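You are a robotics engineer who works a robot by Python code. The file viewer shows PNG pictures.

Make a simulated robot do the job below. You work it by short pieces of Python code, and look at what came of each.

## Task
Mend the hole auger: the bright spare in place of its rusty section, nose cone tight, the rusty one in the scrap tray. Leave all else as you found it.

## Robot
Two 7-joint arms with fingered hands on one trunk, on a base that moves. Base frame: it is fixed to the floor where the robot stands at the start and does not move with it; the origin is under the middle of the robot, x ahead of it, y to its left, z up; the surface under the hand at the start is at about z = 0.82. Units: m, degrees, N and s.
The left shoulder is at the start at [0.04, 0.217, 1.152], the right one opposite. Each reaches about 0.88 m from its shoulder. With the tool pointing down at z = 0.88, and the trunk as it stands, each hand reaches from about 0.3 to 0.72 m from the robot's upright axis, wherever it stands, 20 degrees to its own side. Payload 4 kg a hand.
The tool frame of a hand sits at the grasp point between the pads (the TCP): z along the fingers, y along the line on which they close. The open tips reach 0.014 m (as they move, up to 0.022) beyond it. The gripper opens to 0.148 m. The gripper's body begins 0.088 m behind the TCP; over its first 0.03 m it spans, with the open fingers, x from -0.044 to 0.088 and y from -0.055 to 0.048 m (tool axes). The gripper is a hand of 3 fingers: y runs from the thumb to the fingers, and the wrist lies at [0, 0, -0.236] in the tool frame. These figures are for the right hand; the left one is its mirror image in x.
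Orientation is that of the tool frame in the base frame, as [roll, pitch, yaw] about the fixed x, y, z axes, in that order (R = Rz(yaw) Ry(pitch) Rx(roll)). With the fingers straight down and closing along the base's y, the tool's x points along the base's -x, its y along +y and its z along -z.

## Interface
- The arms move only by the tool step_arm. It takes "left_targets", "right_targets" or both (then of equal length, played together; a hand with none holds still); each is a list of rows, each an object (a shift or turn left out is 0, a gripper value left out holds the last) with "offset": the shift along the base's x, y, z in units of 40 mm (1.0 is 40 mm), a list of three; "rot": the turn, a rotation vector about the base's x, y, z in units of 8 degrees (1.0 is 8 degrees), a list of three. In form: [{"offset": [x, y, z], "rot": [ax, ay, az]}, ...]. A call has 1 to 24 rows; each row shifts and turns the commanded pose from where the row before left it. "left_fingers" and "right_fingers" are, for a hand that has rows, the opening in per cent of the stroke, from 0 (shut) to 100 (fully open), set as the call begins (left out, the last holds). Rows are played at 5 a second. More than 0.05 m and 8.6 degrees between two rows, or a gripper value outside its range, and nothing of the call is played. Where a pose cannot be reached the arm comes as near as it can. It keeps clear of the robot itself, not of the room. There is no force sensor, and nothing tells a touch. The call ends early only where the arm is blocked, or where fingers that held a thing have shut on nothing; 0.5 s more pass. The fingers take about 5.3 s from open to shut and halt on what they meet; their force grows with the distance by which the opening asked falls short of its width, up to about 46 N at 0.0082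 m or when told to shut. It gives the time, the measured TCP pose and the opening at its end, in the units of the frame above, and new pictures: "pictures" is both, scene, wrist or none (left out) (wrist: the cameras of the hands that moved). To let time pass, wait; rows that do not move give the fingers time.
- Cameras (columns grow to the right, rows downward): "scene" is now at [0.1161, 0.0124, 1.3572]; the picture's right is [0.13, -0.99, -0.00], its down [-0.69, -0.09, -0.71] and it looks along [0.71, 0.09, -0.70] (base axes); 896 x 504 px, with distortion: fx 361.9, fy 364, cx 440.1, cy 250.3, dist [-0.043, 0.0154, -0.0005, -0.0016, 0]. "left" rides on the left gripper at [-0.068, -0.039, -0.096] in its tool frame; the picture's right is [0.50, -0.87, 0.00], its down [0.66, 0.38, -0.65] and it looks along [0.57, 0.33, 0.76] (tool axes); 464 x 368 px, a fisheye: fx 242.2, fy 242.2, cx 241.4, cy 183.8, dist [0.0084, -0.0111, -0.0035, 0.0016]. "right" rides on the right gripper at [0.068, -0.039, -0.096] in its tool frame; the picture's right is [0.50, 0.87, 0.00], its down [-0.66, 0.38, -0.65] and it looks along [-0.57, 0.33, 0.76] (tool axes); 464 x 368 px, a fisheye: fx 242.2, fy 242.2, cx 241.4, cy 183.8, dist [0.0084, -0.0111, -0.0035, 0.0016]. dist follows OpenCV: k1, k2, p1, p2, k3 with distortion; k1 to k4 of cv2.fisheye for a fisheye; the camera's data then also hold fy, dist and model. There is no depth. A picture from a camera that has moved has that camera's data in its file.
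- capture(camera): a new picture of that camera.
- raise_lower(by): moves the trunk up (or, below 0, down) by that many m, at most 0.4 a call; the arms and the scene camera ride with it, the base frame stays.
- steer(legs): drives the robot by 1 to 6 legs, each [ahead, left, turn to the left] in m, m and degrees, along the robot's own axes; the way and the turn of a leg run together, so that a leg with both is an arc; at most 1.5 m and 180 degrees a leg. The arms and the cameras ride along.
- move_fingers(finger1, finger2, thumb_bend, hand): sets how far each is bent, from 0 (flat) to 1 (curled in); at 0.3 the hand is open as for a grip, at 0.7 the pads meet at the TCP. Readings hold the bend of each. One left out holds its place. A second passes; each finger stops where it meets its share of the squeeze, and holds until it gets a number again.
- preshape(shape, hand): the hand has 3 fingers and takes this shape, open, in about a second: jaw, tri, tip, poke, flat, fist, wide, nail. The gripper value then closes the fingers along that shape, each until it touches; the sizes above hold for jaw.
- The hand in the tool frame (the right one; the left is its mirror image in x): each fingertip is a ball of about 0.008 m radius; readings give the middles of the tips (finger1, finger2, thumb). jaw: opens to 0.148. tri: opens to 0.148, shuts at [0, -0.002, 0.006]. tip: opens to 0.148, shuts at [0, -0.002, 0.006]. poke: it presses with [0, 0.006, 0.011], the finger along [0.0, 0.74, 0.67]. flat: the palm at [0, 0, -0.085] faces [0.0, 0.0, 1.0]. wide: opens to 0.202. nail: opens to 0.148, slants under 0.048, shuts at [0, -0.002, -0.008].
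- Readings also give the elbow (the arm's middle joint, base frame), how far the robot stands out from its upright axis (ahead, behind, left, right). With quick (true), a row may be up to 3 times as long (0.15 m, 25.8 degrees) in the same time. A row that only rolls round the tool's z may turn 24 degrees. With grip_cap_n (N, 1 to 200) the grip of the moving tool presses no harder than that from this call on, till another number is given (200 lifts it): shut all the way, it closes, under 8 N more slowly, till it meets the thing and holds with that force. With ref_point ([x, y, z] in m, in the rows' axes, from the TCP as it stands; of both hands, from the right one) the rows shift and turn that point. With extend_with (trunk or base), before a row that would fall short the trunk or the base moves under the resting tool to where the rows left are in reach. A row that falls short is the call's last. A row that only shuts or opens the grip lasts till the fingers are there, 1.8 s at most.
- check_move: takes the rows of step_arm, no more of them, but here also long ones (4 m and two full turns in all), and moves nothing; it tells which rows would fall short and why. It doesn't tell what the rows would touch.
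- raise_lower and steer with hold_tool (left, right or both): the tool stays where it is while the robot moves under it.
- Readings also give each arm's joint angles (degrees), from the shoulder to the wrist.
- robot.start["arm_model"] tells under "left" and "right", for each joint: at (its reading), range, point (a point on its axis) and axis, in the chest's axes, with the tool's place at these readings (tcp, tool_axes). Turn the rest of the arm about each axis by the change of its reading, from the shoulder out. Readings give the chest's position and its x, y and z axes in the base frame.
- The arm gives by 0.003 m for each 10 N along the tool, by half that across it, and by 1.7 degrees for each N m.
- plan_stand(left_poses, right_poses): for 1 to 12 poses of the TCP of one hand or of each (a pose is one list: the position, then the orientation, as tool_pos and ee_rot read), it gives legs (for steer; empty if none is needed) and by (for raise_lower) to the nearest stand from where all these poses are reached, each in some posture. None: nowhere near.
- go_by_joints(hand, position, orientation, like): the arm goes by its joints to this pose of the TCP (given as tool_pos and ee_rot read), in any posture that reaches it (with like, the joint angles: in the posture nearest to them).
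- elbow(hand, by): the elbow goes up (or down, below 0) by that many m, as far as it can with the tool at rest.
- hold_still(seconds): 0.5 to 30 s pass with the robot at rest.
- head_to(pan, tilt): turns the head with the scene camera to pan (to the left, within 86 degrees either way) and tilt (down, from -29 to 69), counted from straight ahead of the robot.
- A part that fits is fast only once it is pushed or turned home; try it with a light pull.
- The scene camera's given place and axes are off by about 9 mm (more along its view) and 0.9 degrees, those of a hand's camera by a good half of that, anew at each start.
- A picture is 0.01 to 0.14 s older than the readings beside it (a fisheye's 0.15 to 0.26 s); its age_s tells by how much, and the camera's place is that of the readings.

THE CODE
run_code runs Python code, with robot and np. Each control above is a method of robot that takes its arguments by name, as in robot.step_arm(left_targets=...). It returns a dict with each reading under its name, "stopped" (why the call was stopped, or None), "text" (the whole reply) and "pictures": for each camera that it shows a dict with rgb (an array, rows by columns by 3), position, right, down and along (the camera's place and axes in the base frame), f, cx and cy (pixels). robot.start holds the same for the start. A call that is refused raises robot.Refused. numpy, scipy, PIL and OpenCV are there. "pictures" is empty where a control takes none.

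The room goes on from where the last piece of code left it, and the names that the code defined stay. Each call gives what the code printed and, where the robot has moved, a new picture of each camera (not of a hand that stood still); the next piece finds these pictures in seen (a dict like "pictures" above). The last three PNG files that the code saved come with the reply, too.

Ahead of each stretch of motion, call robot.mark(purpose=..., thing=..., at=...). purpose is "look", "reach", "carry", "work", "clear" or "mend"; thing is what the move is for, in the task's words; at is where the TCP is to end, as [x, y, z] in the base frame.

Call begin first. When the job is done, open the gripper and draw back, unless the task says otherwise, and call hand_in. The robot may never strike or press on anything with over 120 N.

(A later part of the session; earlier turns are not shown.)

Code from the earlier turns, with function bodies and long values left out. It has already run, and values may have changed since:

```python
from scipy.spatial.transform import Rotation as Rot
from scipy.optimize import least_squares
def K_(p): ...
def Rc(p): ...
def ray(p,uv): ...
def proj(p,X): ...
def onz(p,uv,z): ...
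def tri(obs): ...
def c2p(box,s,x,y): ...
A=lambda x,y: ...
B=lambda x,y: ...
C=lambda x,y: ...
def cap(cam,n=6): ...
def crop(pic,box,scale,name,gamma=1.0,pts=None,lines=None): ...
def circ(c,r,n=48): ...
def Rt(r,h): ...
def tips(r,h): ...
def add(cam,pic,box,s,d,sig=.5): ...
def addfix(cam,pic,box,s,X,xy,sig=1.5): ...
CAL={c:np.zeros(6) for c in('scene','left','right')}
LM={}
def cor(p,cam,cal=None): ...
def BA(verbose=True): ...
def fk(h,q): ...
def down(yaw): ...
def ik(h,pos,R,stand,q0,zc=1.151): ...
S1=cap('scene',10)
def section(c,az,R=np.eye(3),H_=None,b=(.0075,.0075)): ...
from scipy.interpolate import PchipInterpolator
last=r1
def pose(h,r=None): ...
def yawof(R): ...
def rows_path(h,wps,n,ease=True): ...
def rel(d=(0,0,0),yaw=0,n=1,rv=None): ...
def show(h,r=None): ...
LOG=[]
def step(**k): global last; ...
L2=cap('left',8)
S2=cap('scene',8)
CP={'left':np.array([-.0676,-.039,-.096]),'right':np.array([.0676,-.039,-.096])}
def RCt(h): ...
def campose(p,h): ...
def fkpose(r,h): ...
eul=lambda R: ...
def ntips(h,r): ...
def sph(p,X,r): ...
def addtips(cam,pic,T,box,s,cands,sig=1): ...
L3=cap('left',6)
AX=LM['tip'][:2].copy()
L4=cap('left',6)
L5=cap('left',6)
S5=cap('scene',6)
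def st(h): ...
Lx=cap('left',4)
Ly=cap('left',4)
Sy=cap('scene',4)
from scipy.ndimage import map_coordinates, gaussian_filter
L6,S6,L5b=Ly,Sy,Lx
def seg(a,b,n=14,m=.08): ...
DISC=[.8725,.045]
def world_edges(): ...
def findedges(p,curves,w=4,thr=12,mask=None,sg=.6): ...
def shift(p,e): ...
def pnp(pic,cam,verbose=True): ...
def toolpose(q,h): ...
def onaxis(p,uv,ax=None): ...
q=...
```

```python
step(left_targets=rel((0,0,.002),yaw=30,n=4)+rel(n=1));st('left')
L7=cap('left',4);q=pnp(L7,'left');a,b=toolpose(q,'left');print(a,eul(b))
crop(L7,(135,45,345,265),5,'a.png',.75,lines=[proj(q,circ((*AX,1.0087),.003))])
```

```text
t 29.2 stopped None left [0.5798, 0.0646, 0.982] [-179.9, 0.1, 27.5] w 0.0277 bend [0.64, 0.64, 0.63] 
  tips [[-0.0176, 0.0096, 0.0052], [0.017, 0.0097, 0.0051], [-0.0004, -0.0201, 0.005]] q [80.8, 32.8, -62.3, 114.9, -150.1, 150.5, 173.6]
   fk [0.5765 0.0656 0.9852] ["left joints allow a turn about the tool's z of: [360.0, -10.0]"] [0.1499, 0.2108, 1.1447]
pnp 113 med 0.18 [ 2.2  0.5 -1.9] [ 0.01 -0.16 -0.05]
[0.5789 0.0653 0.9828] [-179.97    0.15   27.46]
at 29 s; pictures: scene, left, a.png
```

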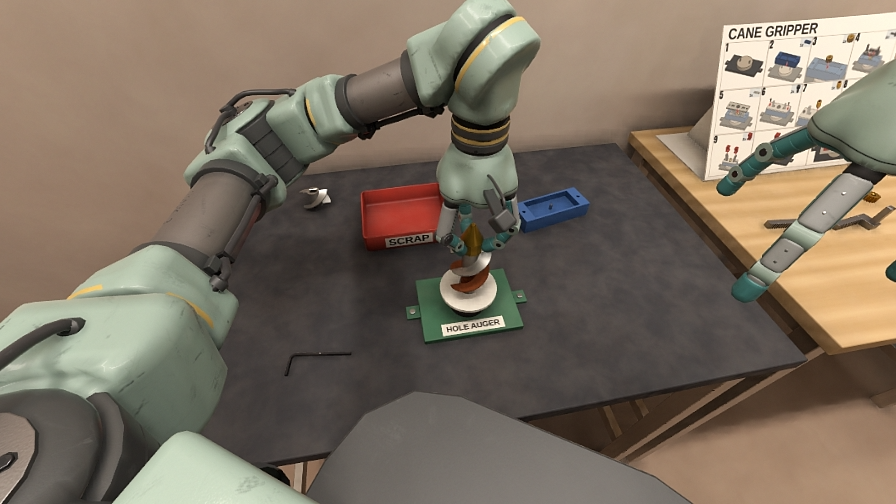

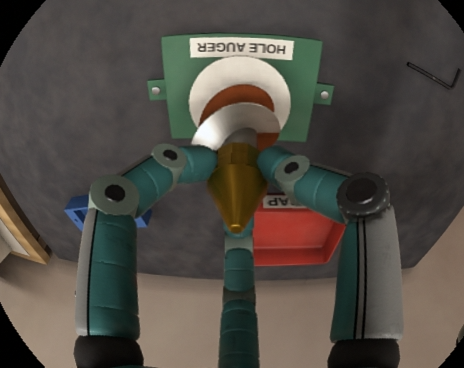

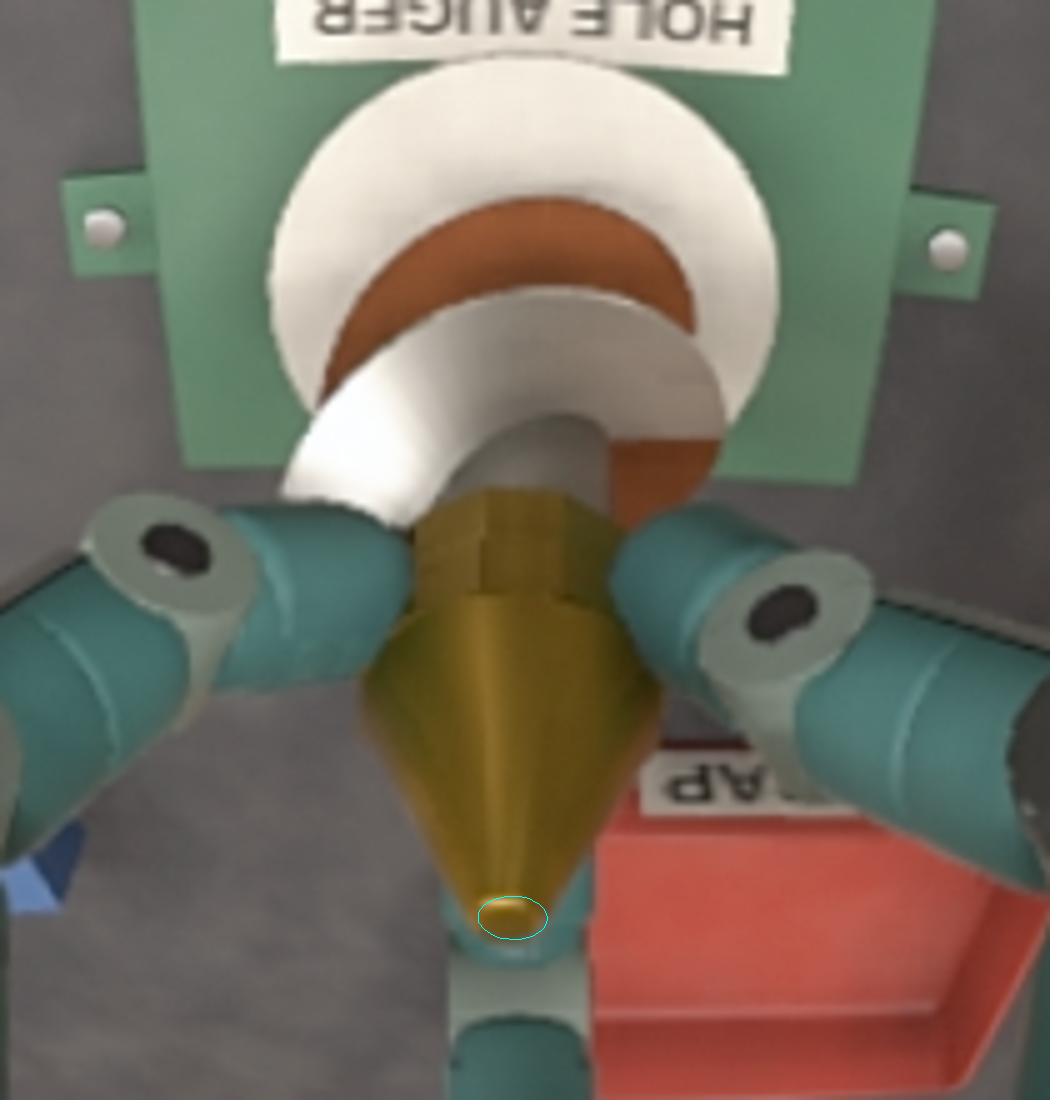

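```python
def loc(h,n=3,verbose=False):
    p=cap(h,n);q=pnp(p,h,verbose);a,b=toolpose(q,h);print('   loc',h,a,eul(b));return q,a,b
step(left_targets=rel((0,0,-.003),n=1)+rel(n=1),left_fingers=28)
q,a,b=loc('left')
if last['left_width']>.037:
    dz=float(np.clip(.9825-a[2],-.002,.003))
    step(left_targets=rel((0,0,dz),yaw=-8)+rel(yaw=-352,n=16));st('left')
    step(left_targets=rel(n=1),left_fingers=0)
    q,a,b=loc('left')
    step(left_targets=rel((0,0,.001),yaw=336,n=15)+rel((0,0,.0025),yaw=24,n=3)+rel(n=1));st('left')
    q,a,b=loc('left');crop(q,(135,45,345,265),5,'a.png',.75,lines=[proj(q,circ((*AX,1.0097),.003))])
```

```text
t 30.2 stopped None left [0.5803, 0.0632, 0.9825] [179.8, 0.1, 27.5] w 0.0405 bend [0.6, 0.6, 0.59] 
  tips [[-0.0239, 0.0135, 0.0052], [0.0246, 0.0132, 0.0065], [0.0003, -0.0277, 0.0061]] q [80.7, 32.8, -62.2, 115.0, -150.2, 150.4, 173.7]
   loc left [0.5788 0.0651 0.9838] [179.72   0.09  27.52]
t 34.0 stopped None left [0.5795, 0.0631, 0.9819] [179.6, 0.2, 27.4] w 0.042 bend [0.59, 0.59, 0.59] 
  tips [[-0.0237, 0.0142, 0.0047], [0.0246, 0.0142, 0.0061], [0.0003, -0.0277, 0.0061]] q [112.9, 35.7, -106.6, 115.1, -103.3, 95.2, -158.4]
   fk [0.5764 0.0654 0.9836] ["left joints allow a turn about the tool's z of: [10.0, -360.0]"] [0.1495, 0.2108, 1.1451]
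t 35.2 stopped None left [0.5803, 0.065, 0.9801] [179.7, 0.2, 27.5] w 0.0272 bend [0.63, 0.63, 0.63] 
  tips [[-0.0184, 0.0103, 0.0052], [0.0186, 0.0114, 0.0052], [0.0002, -0.0198, 0.0051]] q [112.9, 35.7, -106.6, 115.2, -103.4, 95.3, -158.1]
   loc left [0.5792 0.065  0.9821] [179.72   0.17  27.5 ]
t 39.3 stopped None left [0.5796, 0.0632, 0.9821] [179.9, 0.4, 27.4] w 0.0264 bend [0.64, 0.64, 0.63] 
  tips [[-0.0184, 0.0103, 0.0052], [0.0176, 0.0105, 0.0059], [-0.0004, -0.0195, 0.0055]] q [80.0, 33.0, -62.3, 115.1, -149.7, 149.3, 174.3]
   fk [0.5762 0.0658 0.9849] ["left joints allow a turn about the tool's z of: [360.0, -10.0]"] [0.1499, 0.2112, 1.1499]
   loc left [0.5791 0.0656 0.9832] [179.8    0.38  26.98]
at 39 s; pictures: scene, a.png
```

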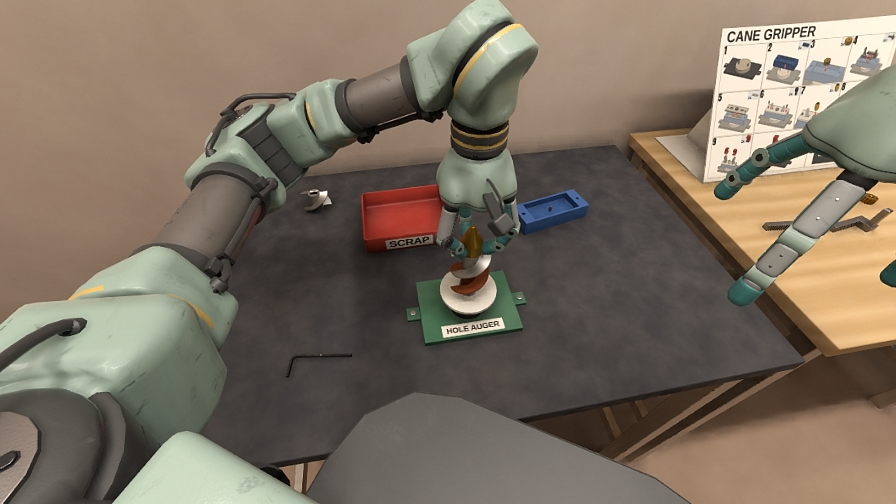

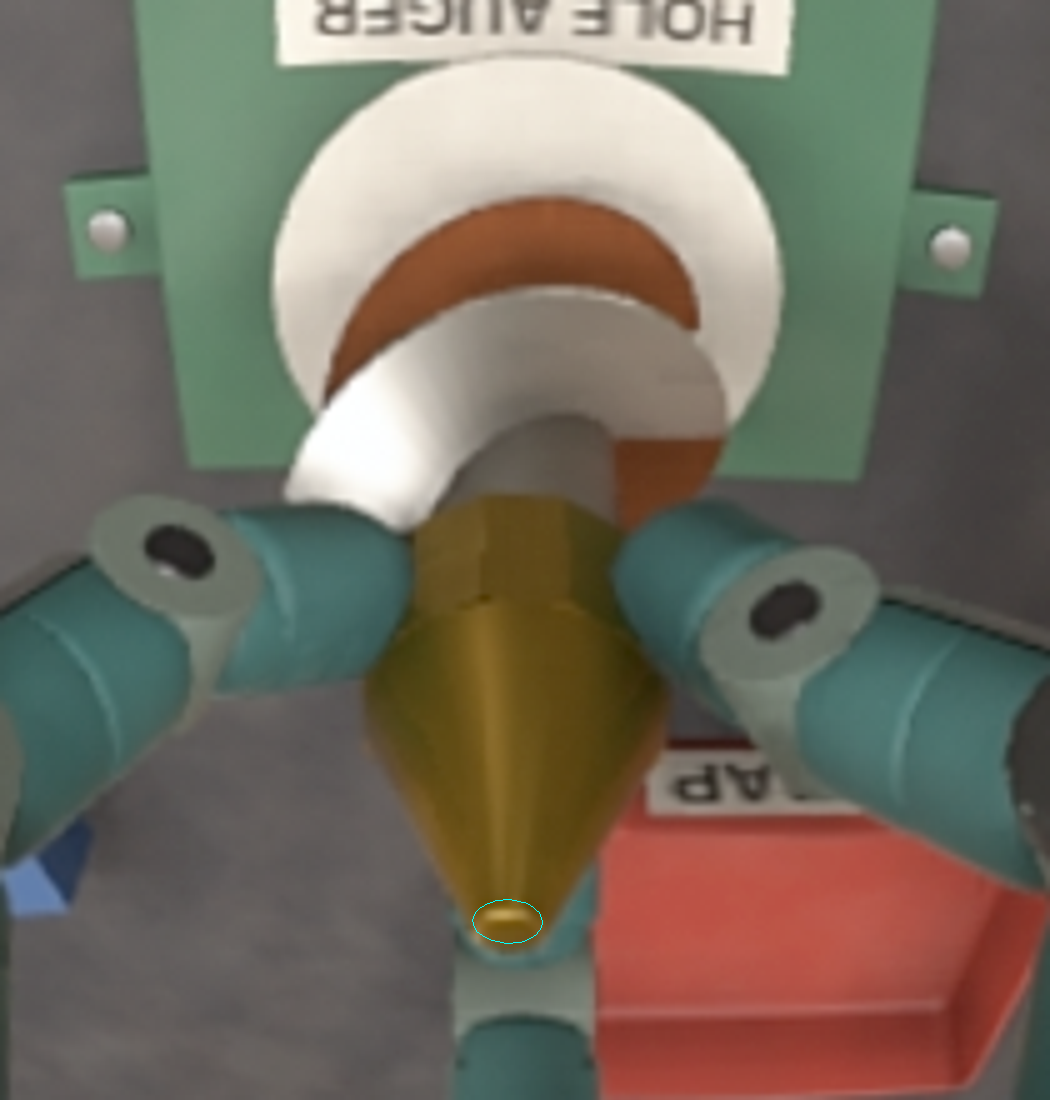

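```python
turned=1072
def stroke_out():
    global turned
    step(left_targets=rel((0,0,-.0023),n=1)+rel(n=1),left_fingers=28)
    assert last['left_width']>.037
    step(left_targets=rel(yaw=-360,n=16))
    step(left_targets=rel(n=1),left_fingers=0)
    q,a0,b=loc('left')
    step(left_targets=rel((0,0,.001),yaw=336,n=15)+rel((0,0,.0025),yaw=24,n=3)+rel(n=1));turned+=360
    q,a,b=loc('left');print('rise',a[2]-a0[2],turned)
    return q,a[2]-a0[2]
q,d=stroke_out()
crop(q,(135,45,345,265),5,'a.png',.75,lines=[proj(q,circ((*AX,1.0115),.003))])
Sy=cap('scene',4);crop(Sy,(420,200,530,330),8,'c.png',.75)
```

```text
t 40.3 stopped None left [0.5799, 0.0636, 0.983] [179.7, 0.4, 27.4] w 0.0416 bend [0.59, 0.6, 0.59] 
  tips [[-0.0236, 0.0145, 0.0051], [0.0245, 0.014, 0.0056], [0.0, -0.0276, 0.0065]] q [80.1, 33.0, -62.2, 115.0, -149.7, 149.3, 174.1]
t 44.0 stopped None left [0.5794, 0.064, 0.9828] [179.8, 0.0, 27.3] w 0.0429 bend [0.59, 0.59, 0.58] 
  tips [[-0.0247, 0.0141, 0.0057], [0.0245, 0.014, 0.0056], [0.0001, -0.0292, 0.0059]] q [112.6, 35.6, -106.7, 115.1, -103.6, 95.1, -158.2]
t 45.4 stopped None left [0.5797, 0.0633, 0.9822] [179.9, 0.0, 27.4] w 0.0284 bend [0.64, 0.64, 0.62] 
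  tips [[-0.0179, 0.0094, 0.0053], [0.0177, 0.0091, 0.0045], [-0.0003, -0.0194, 0.0047]] q [112.5, 35.6, -106.7, 115.1, -103.6, 95.1, -158.1]
   loc left [0.5793 0.0652 0.9834] [179.79   0.22  27.49]
t 49.5 stopped None left [0.5795, 0.0624, 0.9842] [179.9, -0.1, 27.6] w 0.0284 bend [0.64, 0.64, 0.62] 
  tips [[-0.017, 0.01, 0.0053], [0.0182, 0.0102, 0.005], [-0.0003, -0.0194, 0.0047]] q [79.9, 32.5, -61.7, 115.2, -151.9, 151.7, 172.8]
   loc left [0.5788 0.0649 0.9848] [-179.94    0.08   26.67]
rise 0.0014382342793923808 1432
at 50 s; pictures: scene, a.png, c.png
```

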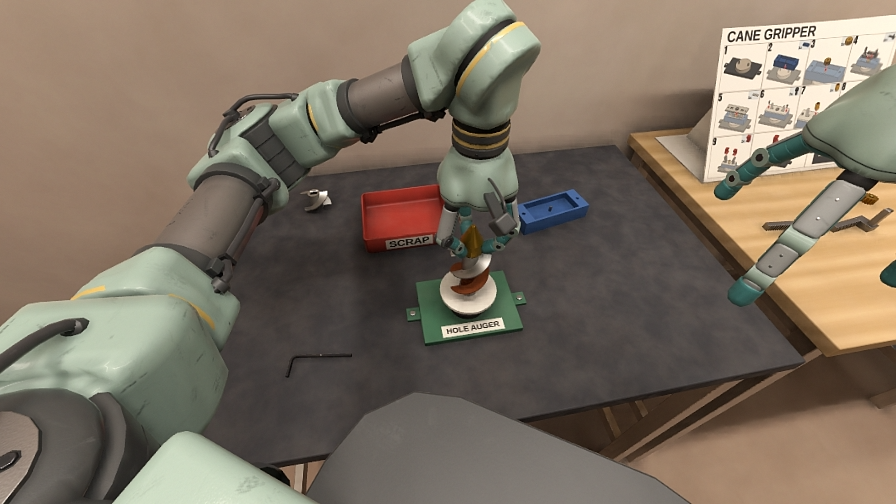

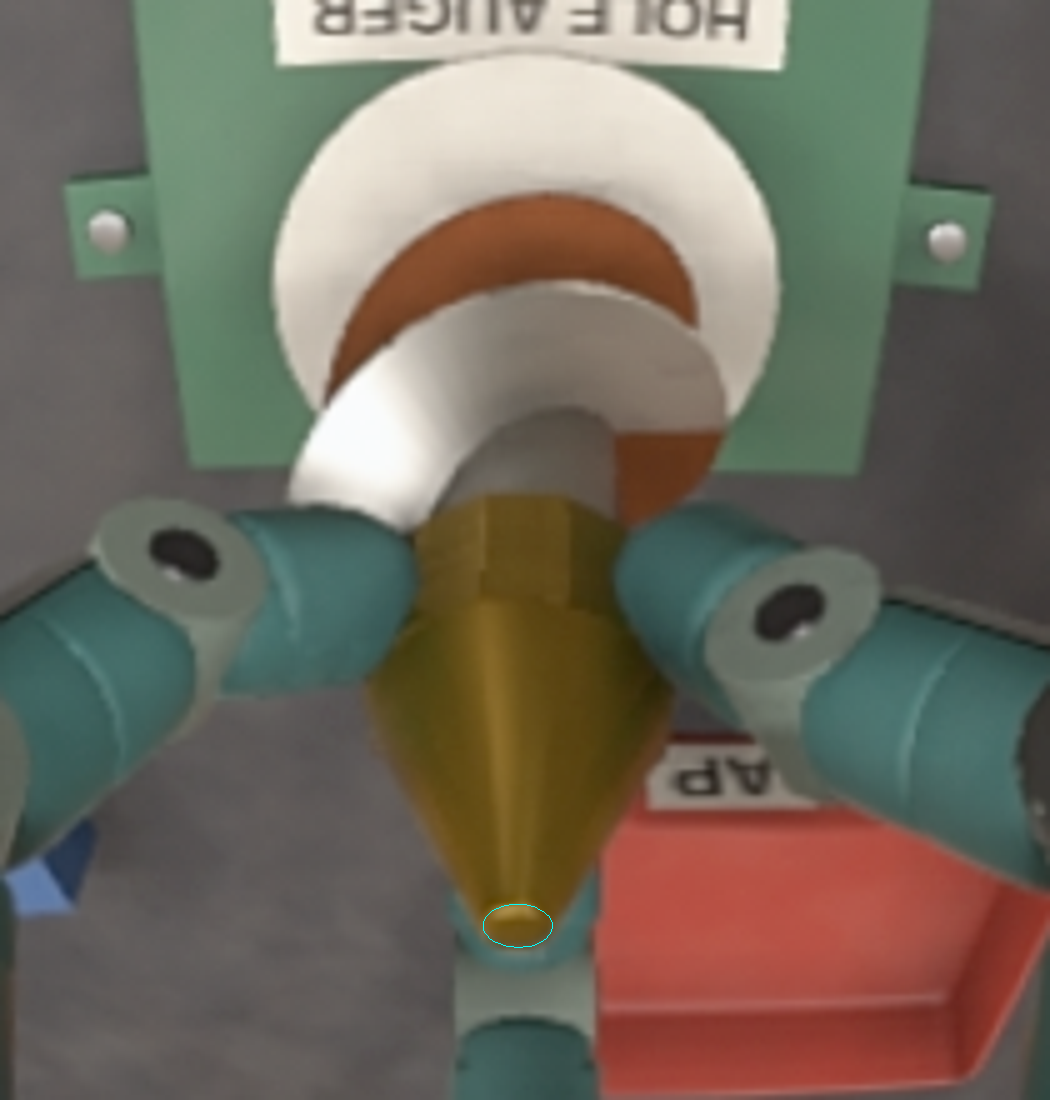

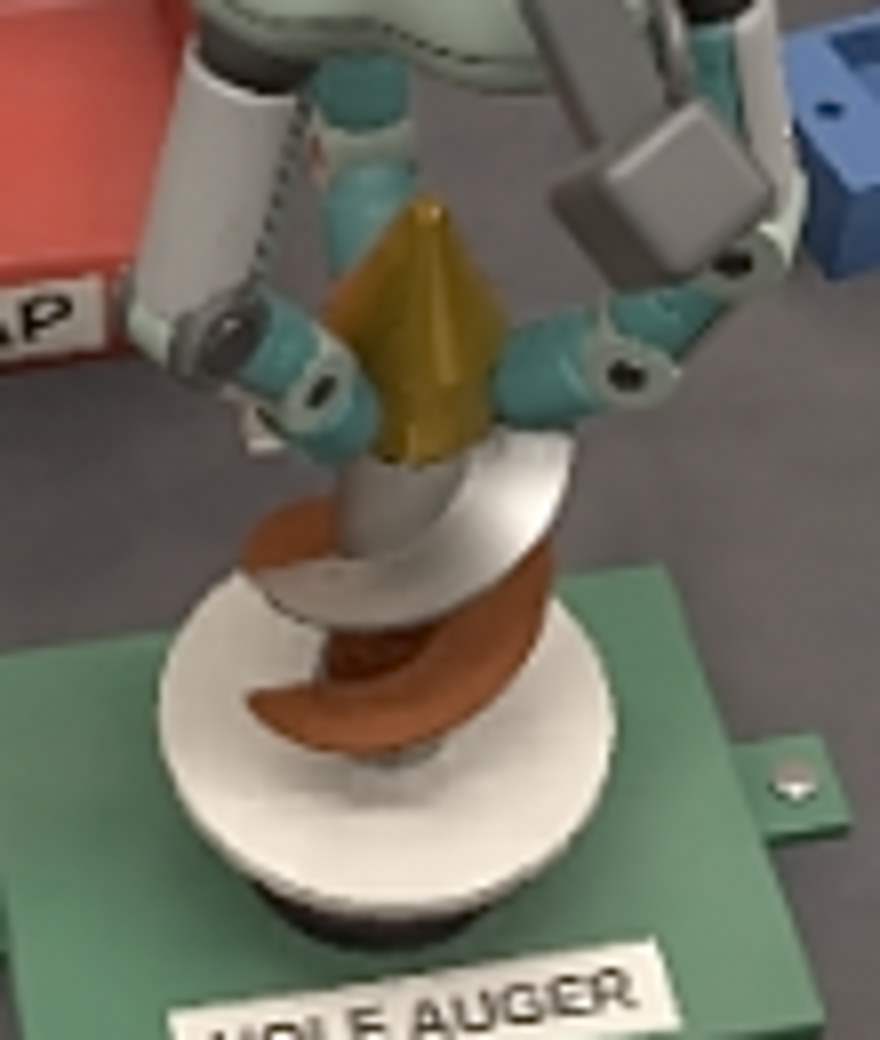

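```python
for i in range(3):
    q,d=stroke_out()
    if d>.0020 or d<.0007: break
crop(q,(135,45,345,265),5,'a.png',.75,lines=[proj(q,circ((*AX,1.0067+turned/360*.00125),.003))])
Sy=cap('scene',4);crop(Sy,(420,200,530,330),8,'c.png',.75)
```

```text
t 50.5 stopped None left [0.5793, 0.0627, 0.9841] [179.7, -0.2, 27.4] w 0.0403 bend [0.6, 0.6, 0.59] 
  tips [[-0.023, 0.0132, 0.0048], [0.024, 0.0129, 0.0055], [-0.0004, -0.0275, 0.0064]] q [80.0, 32.6, -61.8, 115.1, -151.7, 151.5, 172.6]
t 54.3 stopped None left [0.5802, 0.0634, 0.9836] [179.7, 0.2, 27.3] w 0.0423 bend [0.59, 0.59, 0.59] 
  tips [[-0.0254, 0.0138, 0.0059], [0.0251, 0.0144, 0.0064], [-0.0004, -0.0275, 0.0064]] q [113.1, 35.7, -106.6, 115.0, -103.2, 95.3, -158.5]
t 55.4 stopped None left [0.5804, 0.0634, 0.9833] [179.7, 0.2, 27.4] w 0.0284 bend [0.63, 0.64, 0.63] 
  tips [[-0.0182, 0.0101, 0.0047], [0.017, 0.0097, 0.0048], [0.0, -0.0205, 0.0048]] q [113.0, 35.7, -106.6, 115.0, -103.2, 95.4, -158.4]
   loc left [0.5789 0.0662 0.9857] [179.75   0.22  27.45]
t 59.5 stopped None left [0.5799, 0.064, 0.988] [-179.9, 0.3, 27.5] w 0.0285 bend [0.64, 0.64, 0.63] 
  tips [[-0.0182, 0.0101, 0.0047], [0.017, 0.0097, 0.0048], [0.0, -0.0205, 0.0048]] q [81.7, 32.9, -62.6, 114.6, -148.7, 149.8, 174.2]
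   loc left [0.5789 0.0657 0.9883] [179.99   0.2   25.72]
rise 0.0025858199368317125 1792
at 59 s; pictures: scene, left, a.png, c.png
```

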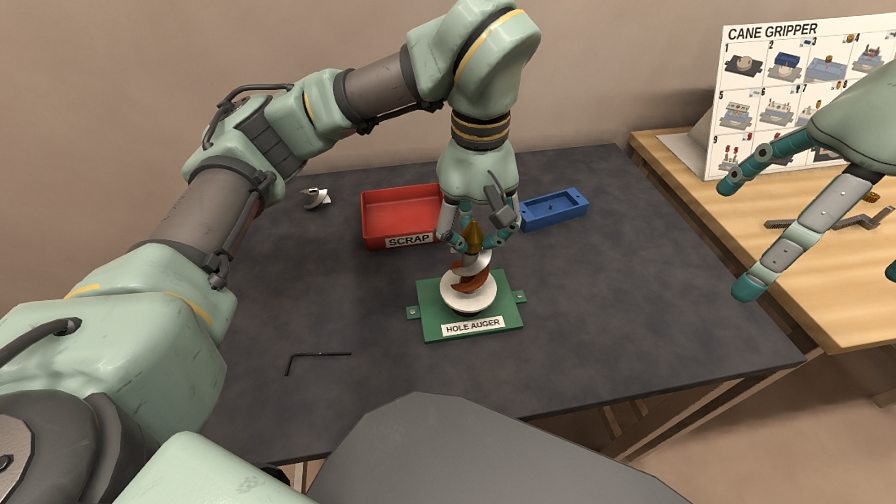

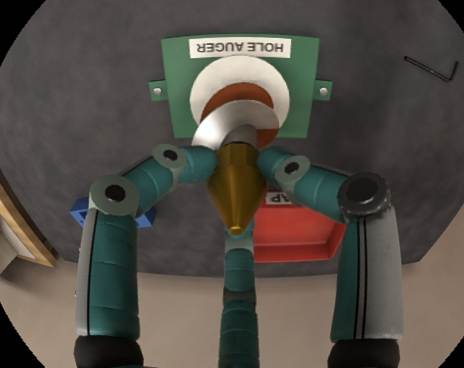

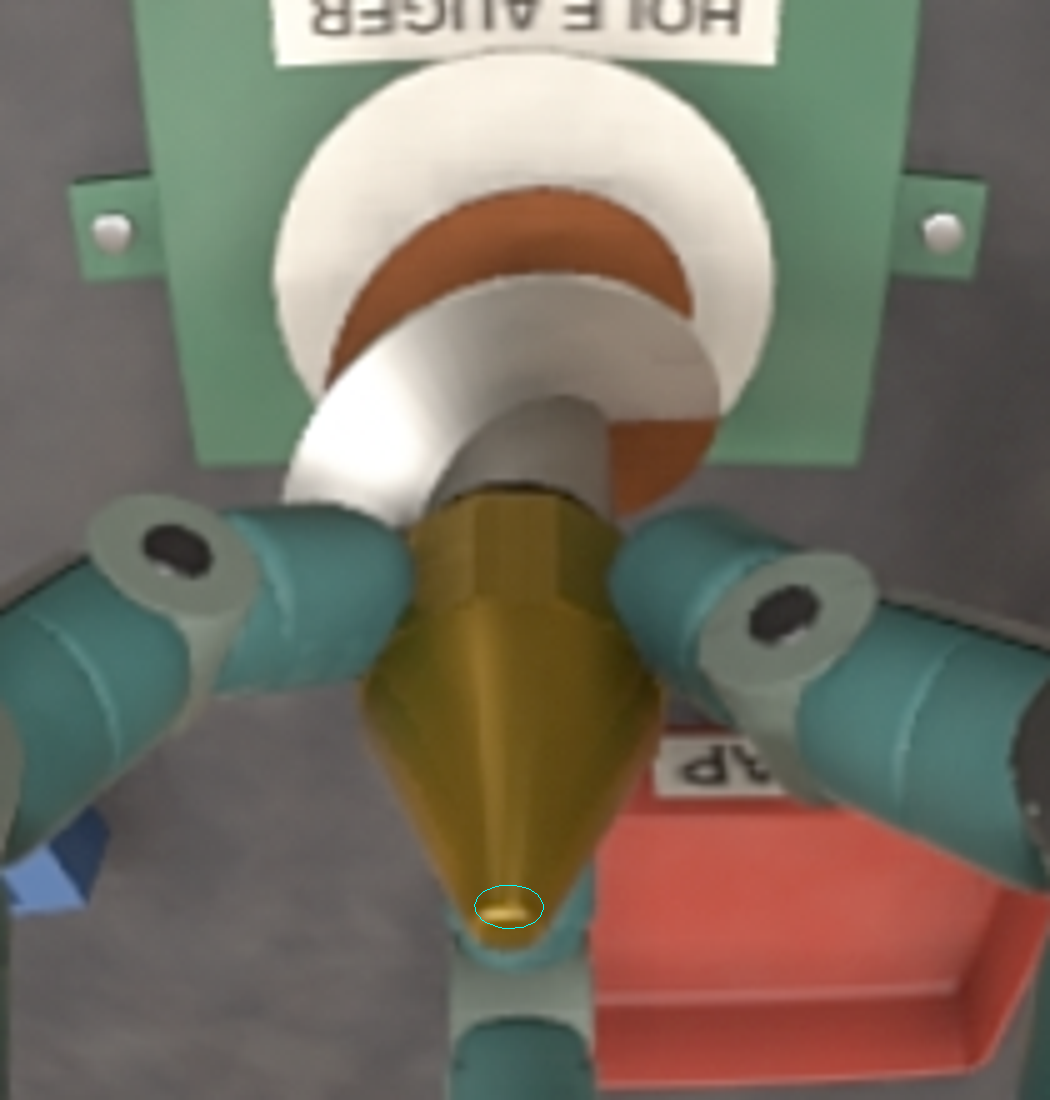

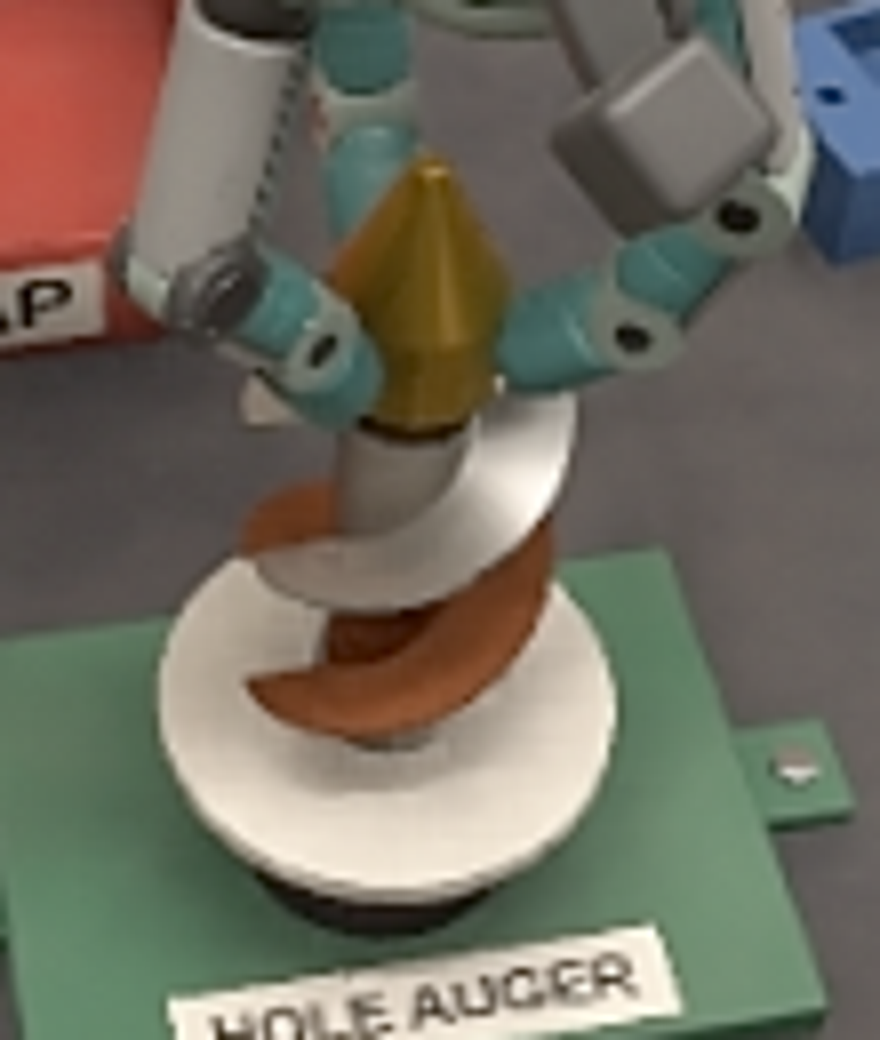

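```python
robot.mark(purpose='carry',thing='nose cone',at=[.64,.25,.84])
step(left_targets=rel((0,0,.006),n=2)+rel((0,0,.03),n=4))
q,a,b=loc('left');L8=q
crop(q,(135,45,345,265),5,'a.png',.75)
S8=cap('scene',6);crop(S8,(420,180,530,310),8,'c.png',.75)
```

```text
t 61.0 stopped None left [0.5794, 0.0631, 1.0252] [179.9, 0.1, 27.4] w 0.0285 bend [0.64, 0.64, 0.63] 
  tips [[-0.0182, 0.0101, 0.0047], [0.017, 0.0097, 0.0048], [0.0, -0.0205, 0.0048]] q [87.2, 32.5, -62.7, 112.5, -146.0, 152.3, 172.5]
   loc left [0.579  0.0655 1.0232] [179.93   0.13  27.46]
at 61 s; pictures: scene, left, a.png, c.png
```

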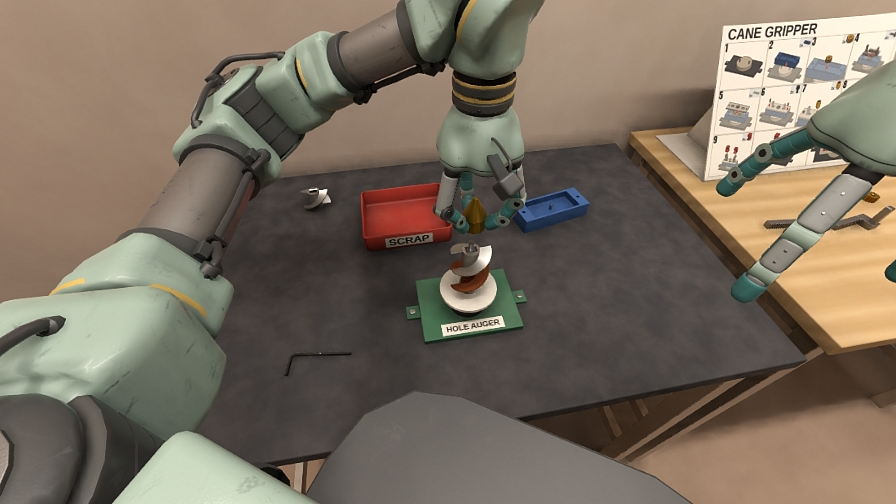

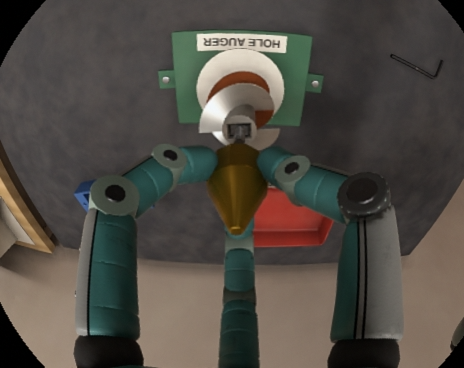

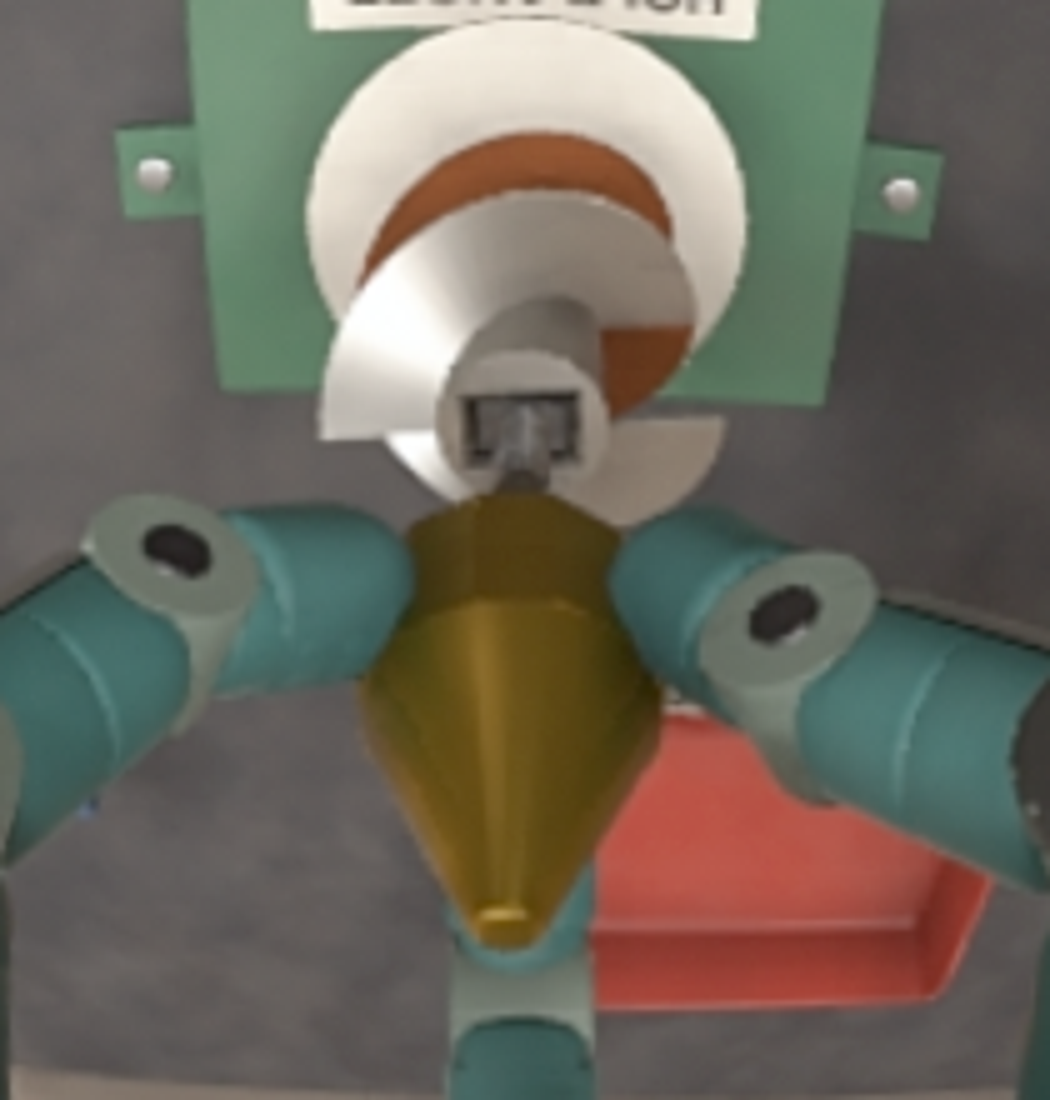

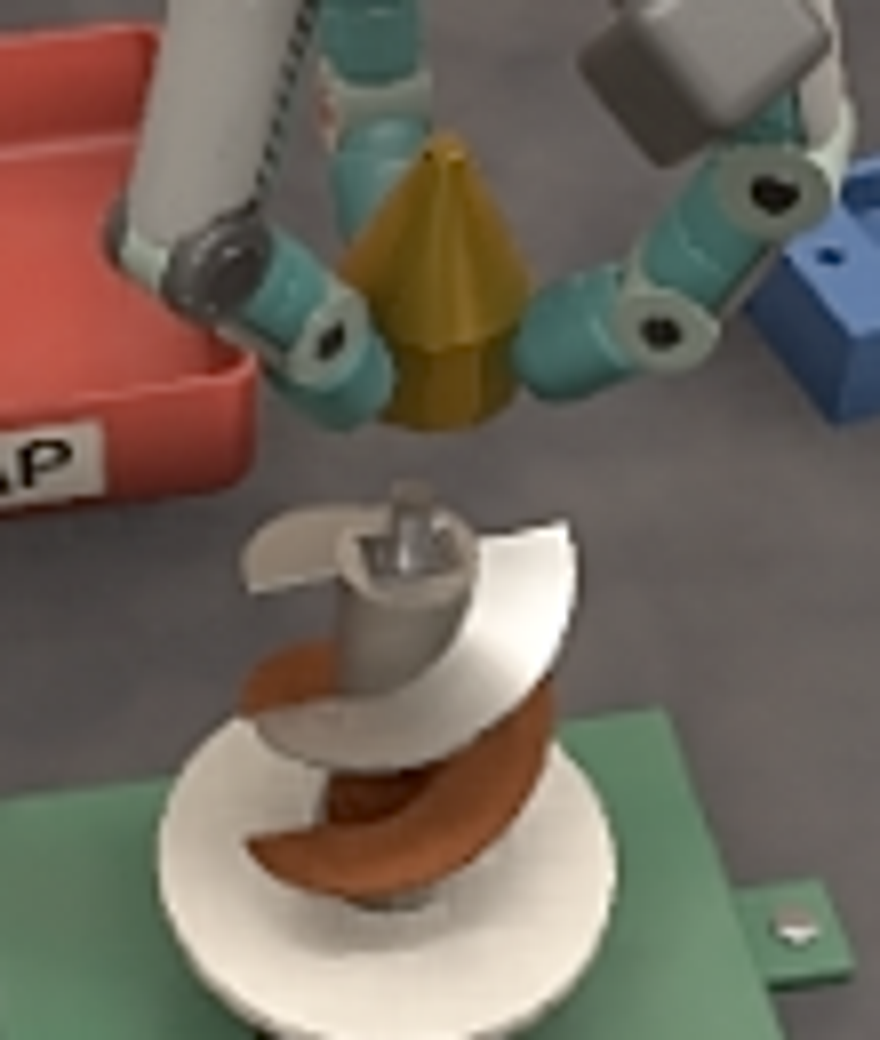

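```python
AX=np.array([.5802,.0650]);AZ=85.1;H=.038;RH=.012;RF=.030
def section(c,az,R=np.eye(3),rf=None,b=(.008,.006)):
    rf=rf or RF; L=[circ((0,0,0),RH),circ((0,0,H),RH)]
    for a0 in (az,az+180):
        t=np.linspace(0,1,25);a=np.radians(a0+180*t);z=.002+(H-.002)*t
        o=np.c_[rf*np.cos(a),rf*np.sin(a),z];i=np.c_[RH*np.cos(a),RH*np.sin(a),z]
        L.append(np.r_[o,i[::-1],o[:1]])
    Rz=Rot.from_euler('z',az,degrees=True).as_matrix()
    L.append(np.array([[b[0],b[1],H],[-b[0],b[1],H],[-b[0],-b[1],H],[b[0],-b[1],H],[b[0],b[1],H]])@Rz.T)
    return [l@R.T+np.array(c) for l in L]
M=section((*AX,.887),AZ,rf=.028)[2:4]+section((*AX,.925),AZ)
crop(L8,(192,65,288,155),12,'a.png',.75,lines=[proj(L8,l) for l in M])
crop(L8,(217,108,262,150),24,'b.png',.75)
l4=pnp(L4,'left')
crop(L4,(185,75,295,165),10,'c.png',.75,lines=[proj(l4,l) for l in M])
s8=pnp(S8,'scene');print('stud top',onaxis(s8,c2p((420,180),8,413,497)))
```

```text
pnp 103 med 0.27 [ 1.1  0.6 -1.3] [0.07 0.04 0.02]
pnp 130 med 0.21 [-1.1 -0.1 -0.7] [ 0.01  0.03 -0.03]
stud top [0.5801 0.0646 0.9763]
at 61 s; pictures: a.png, b.png, c.png
```

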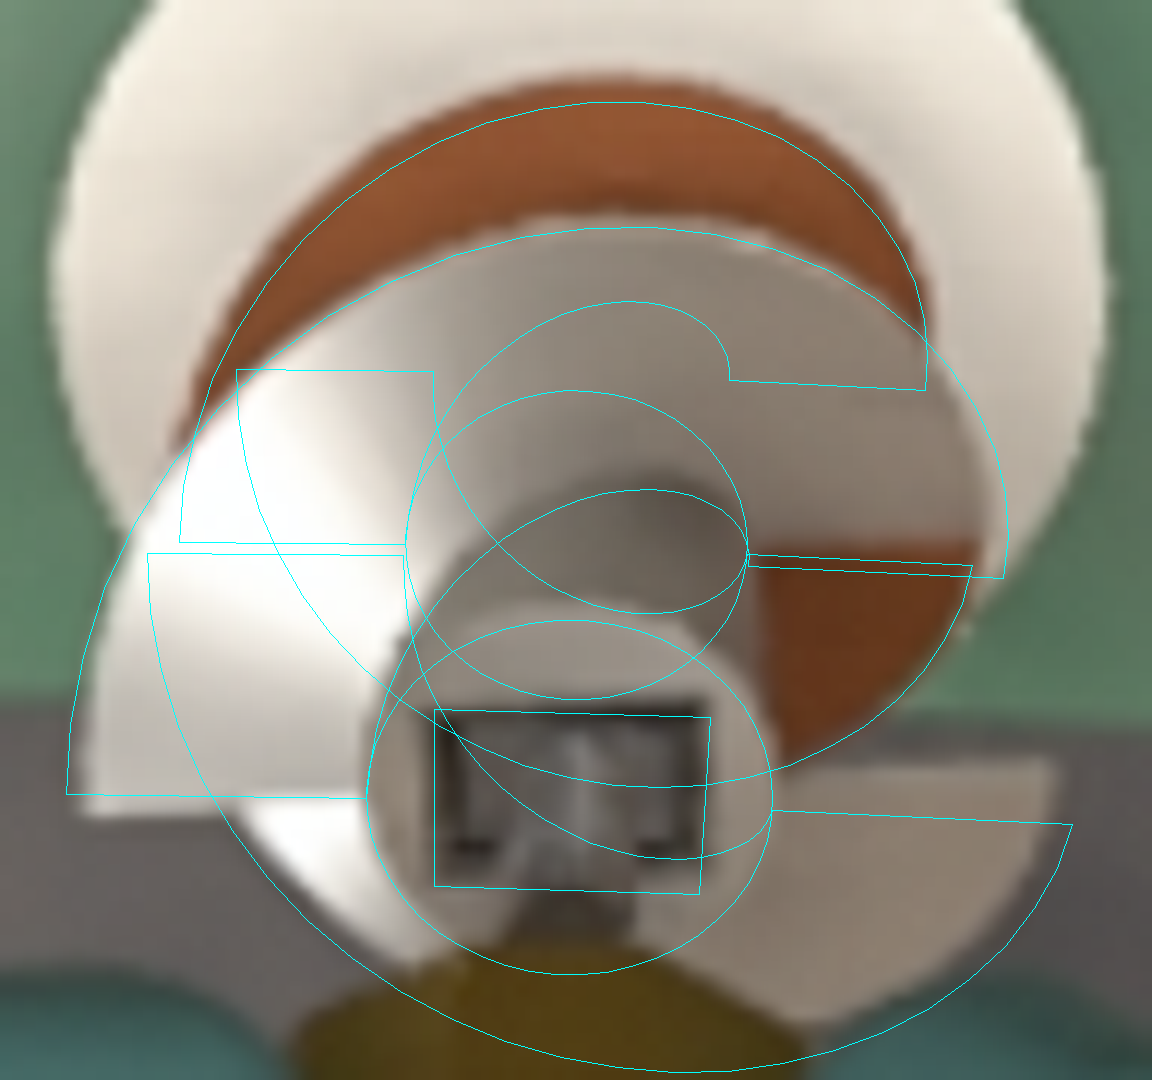

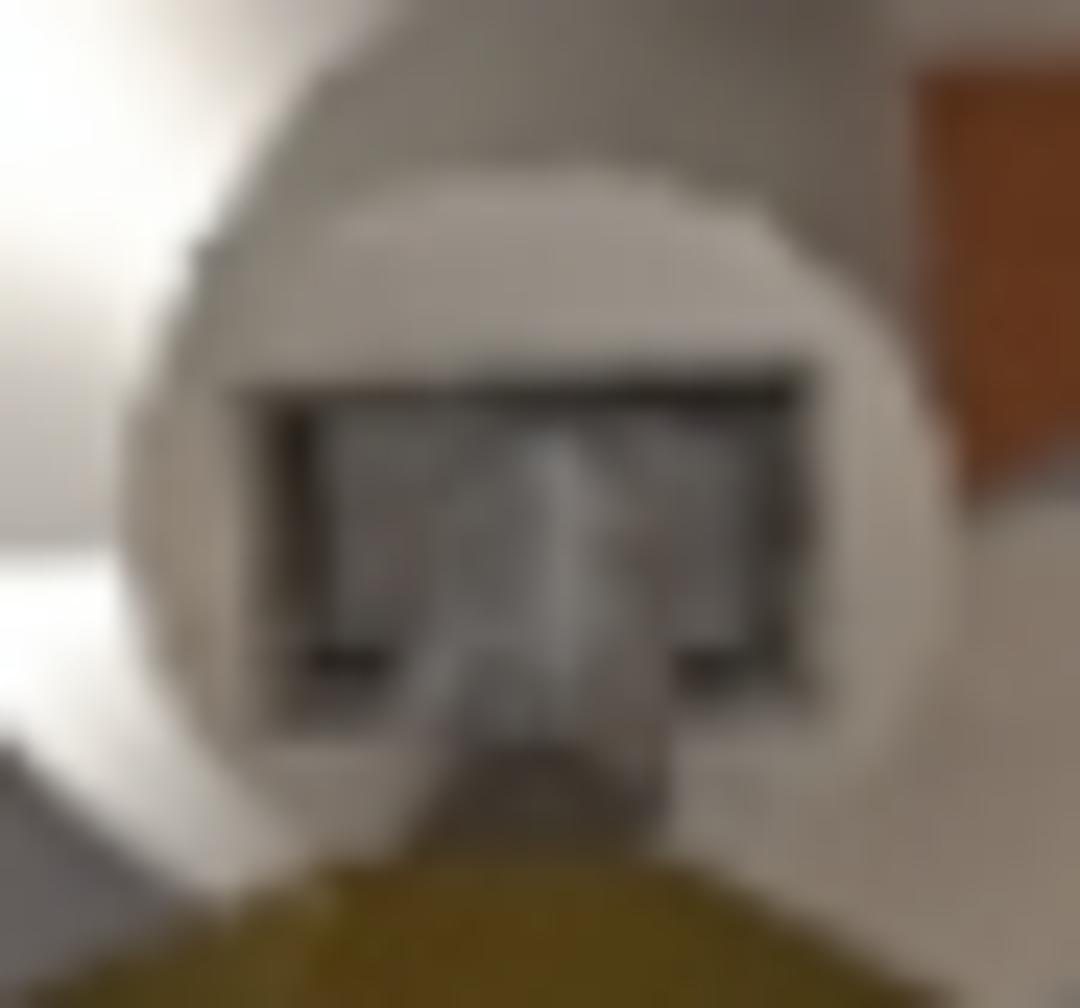

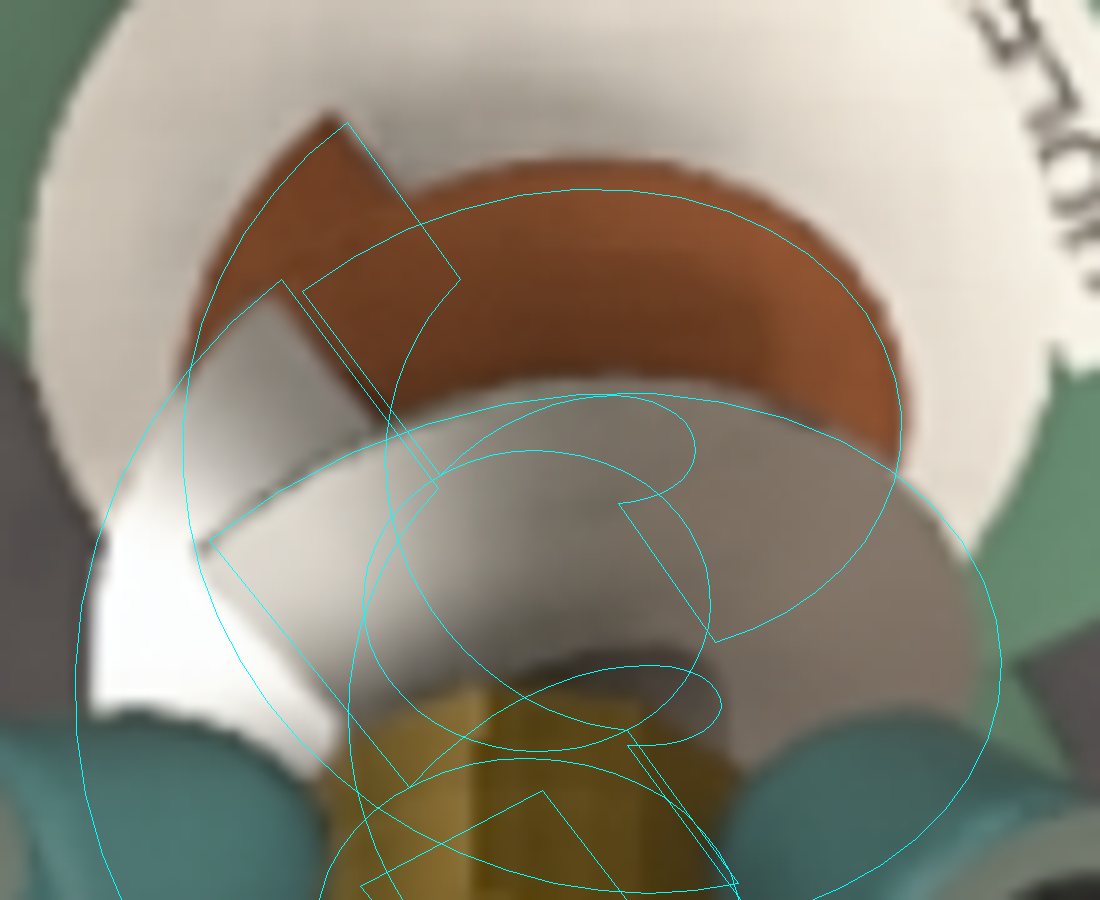

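```python
e8=lambda x,y:(L8,c2p((192,65),12,x,y)); e4=lambda x,y:(l4,c2p((185,75),10,x,y)); es=lambda x,y:(s8,c2p((420,180),8,x,y))
l6=pnp(L6,'left');e6=lambda x,y:(l6,c2p((135,45),5,x,y))
def pol(X): d=X[:2]-AX; return np.round([np.linalg.norm(d)*1000,np.degrees(np.arctan2(d[1],d[0])),X[2]*1000],1)
for nm,o in [('up top R',[e8(83,817),e4(197,550),es(569,521)]),('up top L',[e8(1058,760),es(248,590),e6(735,463)]),('up low L',[e8(982,542),es(243,717),e6(700,333)]),('rust low L',[es(245,843),e6(672,243)])]:
    X,r_=tri(o);print(nm,pol(X),r_)
for z in(.9605,.9615):
    b_=[onz(L8,c2p((217,108),24,*uv),z) for uv in[(235,380),(822,358),(822,720),(255,745)]]
    print(z,np.mean(b_,0),np.linalg.norm(np.diff(b_+b_[:1],axis=0),axis=1),[pol(onz(L8,c2p((217,108),24,*uv),z)) for uv in[(120,520),(965,540),(540,165)]])
print([pol(onz(l4,c2p((185,75),10,330,110),z)) for z in(.883,.885,.887)])
s1=pnp(S1,'scene')
print('table',onaxis(s1,c2p((380,180),7,316,1166),LM['gFL'][:2]),onaxis(s1,c2p((380,180),7,997,1056),LM['gFR'][:2]),onaxis(s1,c2p((380,180),7,1006,391),LM['bFL'][:2]),LM['gFL'],LM['kE'])
print('cone bottom',onaxis(s1,c2p((435,222),11,395,432),AX+.0153*(s1['position'][:2]-AX)/np.linalg.norm(s1['position'][:2]-AX)))
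```

```text
pnp 115 med 0.18 [ 4.3  0.1 -2.1] [-0.03 -1.95  1.83]
up top R [ 29.5 -92.2 962.9] [array([-0.6, -0.3]), array([-0.4,  0.9]), array([-0.1,  0.2])]
up top L [ 29.3  90.8 961. ] [array([0.2, 0.3]), array([-0.2,  0.1]), array([-0.9,  0.1])]
up low L [ 29.1  87.7 923.7] [array([0.4, 0. ]), array([0.1, 0.2]), array([-0.2,  0.7])]
rust low L [ 28.8  88.  885.7] [array([-0.2,  0. ]), array([-0.3,  0.1])]
0.9605 [0.5808 0.0648 0.9605] [0.0173 0.0124 0.0174 0.0125] [array([ 12.6, -95.5, 960.5]), array([ 12.7,  86.5, 960.5]), array([ 12.2, 176.6, 960.5])]
0.9615 [0.5803 0.0648 0.9615] [0.0172 0.0123 0.0172 0.0125] [array([ 12.5, -97.9, 961.5]), array([ 12.7,  88.9, 961.5]), array([ 12.6, 176.6, 961.5])]
[array([ 28.3, -90.7, 883. ]), array([ 28.7, -91.8, 885. ]), array([ 29.1, -92.8, 887. ])]
pnp 132 med 0.23 [-1.1 -0.2 -0.7] [ 0.    0.02 -0.06]
table [0.5274 0.1496 0.8202] [ 0.5142 -0.0101  0.8209] [ 0.7152 -0.0969  0.8195] [0.5273 0.1491 0.8305] [0.5404 0.2624 0.8211]
cone bottom [0.5655 0.0694 0.9607]
at 61 s; pictures: none, as the robot has not moved
```

```python
H=.0385;RH=.0125;RF=.029;Z0=.8845;ZT=.820
CMD={'left':[np.array([.579,.0655,1.0245]),387.4],'right':[np.array([.3909,-.1660,1.1093]),142.2]}
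def path(h,wps,n,ease=True):
    """wps: (frac, xyz, absolute yaw); updates CMD"""
    p0,y0=CMD[h]; ts=[0]+[w[0] for w in wps]; V=np.array([[*p0,y0]]+[[*w[1],w[2]] for w in wps])
    s=np.linspace(0,1,n+1)
    if ease: s=.5*s+.5*(3*s**2-2*s**3)
    Q=PchipInterpolator(ts,V)(s); D=np.diff(Q,axis=0)
    assert np.linalg.norm(D[:,:3],axis=1).max()<.05 and np.abs(D[:,3]).max()<8.6,(np.linalg.norm(D[:,:3],axis=1).max(),np.abs(D[:,3]).max())
    return [dict(offset=(d[:3]/.04).tolist(),rot=[0,0,d[3]/8]) for d in D]
def step(**k):
    global last
    last=robot.step_arm(**k); LOG.append(last)
    for h in('left','right'):
        if h+'_targets' in k:
            CMD[h][0]=CMD[h][0]+.04*np.sum([r['offset'] for r in k[h+'_targets']],0); CMD[h][1]+=8*sum(r['rot'][2] for r in k[h+'_targets'])
            show(h);print('   cmd',CMD[h])
    if last['stopped']: print(last['text'])
    return last
def u(a): return np.array([np.cos(np.radians(a)),np.sin(np.radians(a))])
PARK=np.array([.65,.27]); gR=AX-.011*u(152)
lr=path('left',[(.4,(.612,.165,1.005),350),(.8,(.647,.262,.90),308),(1,(*PARK,.85),297.4)],16)+rel((0,0,-.012),n=4)+rel(n=2)
rr=path('right',[(.35,(.44,-.11,1.10),175),(.8,(.57,.04,1.045),228),(1,(*gR,1.005),242)],21)+rel(n=1)
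print(robot.check_move(left_targets=lr,right_targets=rr)['text'])
robot.mark(purpose='carry',thing='nose cone',at=[.65,.27,.838])
step(left_targets=lr,right_targets=rr,right_fingers=37)
```

```text
Traceback (most recent call last):
  File "code30", line 23, in <module>
    lr=path('left',[(.4,(.612,.165,1.005),350),(.8,(.647,.262,.90),308),(1,(*PARK,.85),297.4)],16)+rel((0,0,-.012),n=4)+rel(n=2)
       ~~~~^^^^^^^^^^^^^^^^^^^^^^^^^^^^^^^^^^^^^^^^^^^^^^^^^^^^^^^^^^^^^^^^^^^^^^^^^^^^^^^^^^^^^^^
  File "code30", line 10, in path
    assert np.linalg.norm(D[:,:3],axis=1).max()<.05 and np.abs(D[:,3]).max()<8.6,(np.linalg.norm(D[:,:3],axis=1).max(),np.abs(D[:,3]).max())
           ^^^^^^^^^^^^^^^^^^^^^^^^^^^^^^^^^^^^^^^^^^^^^^^^^^^^^^^^^^^^^^^^^^^^^
AssertionError: (np.float64(0.03287564676169294), np.float64(9.118584481719495))
at 61 s; pictures: none, as the robot has not moved
```

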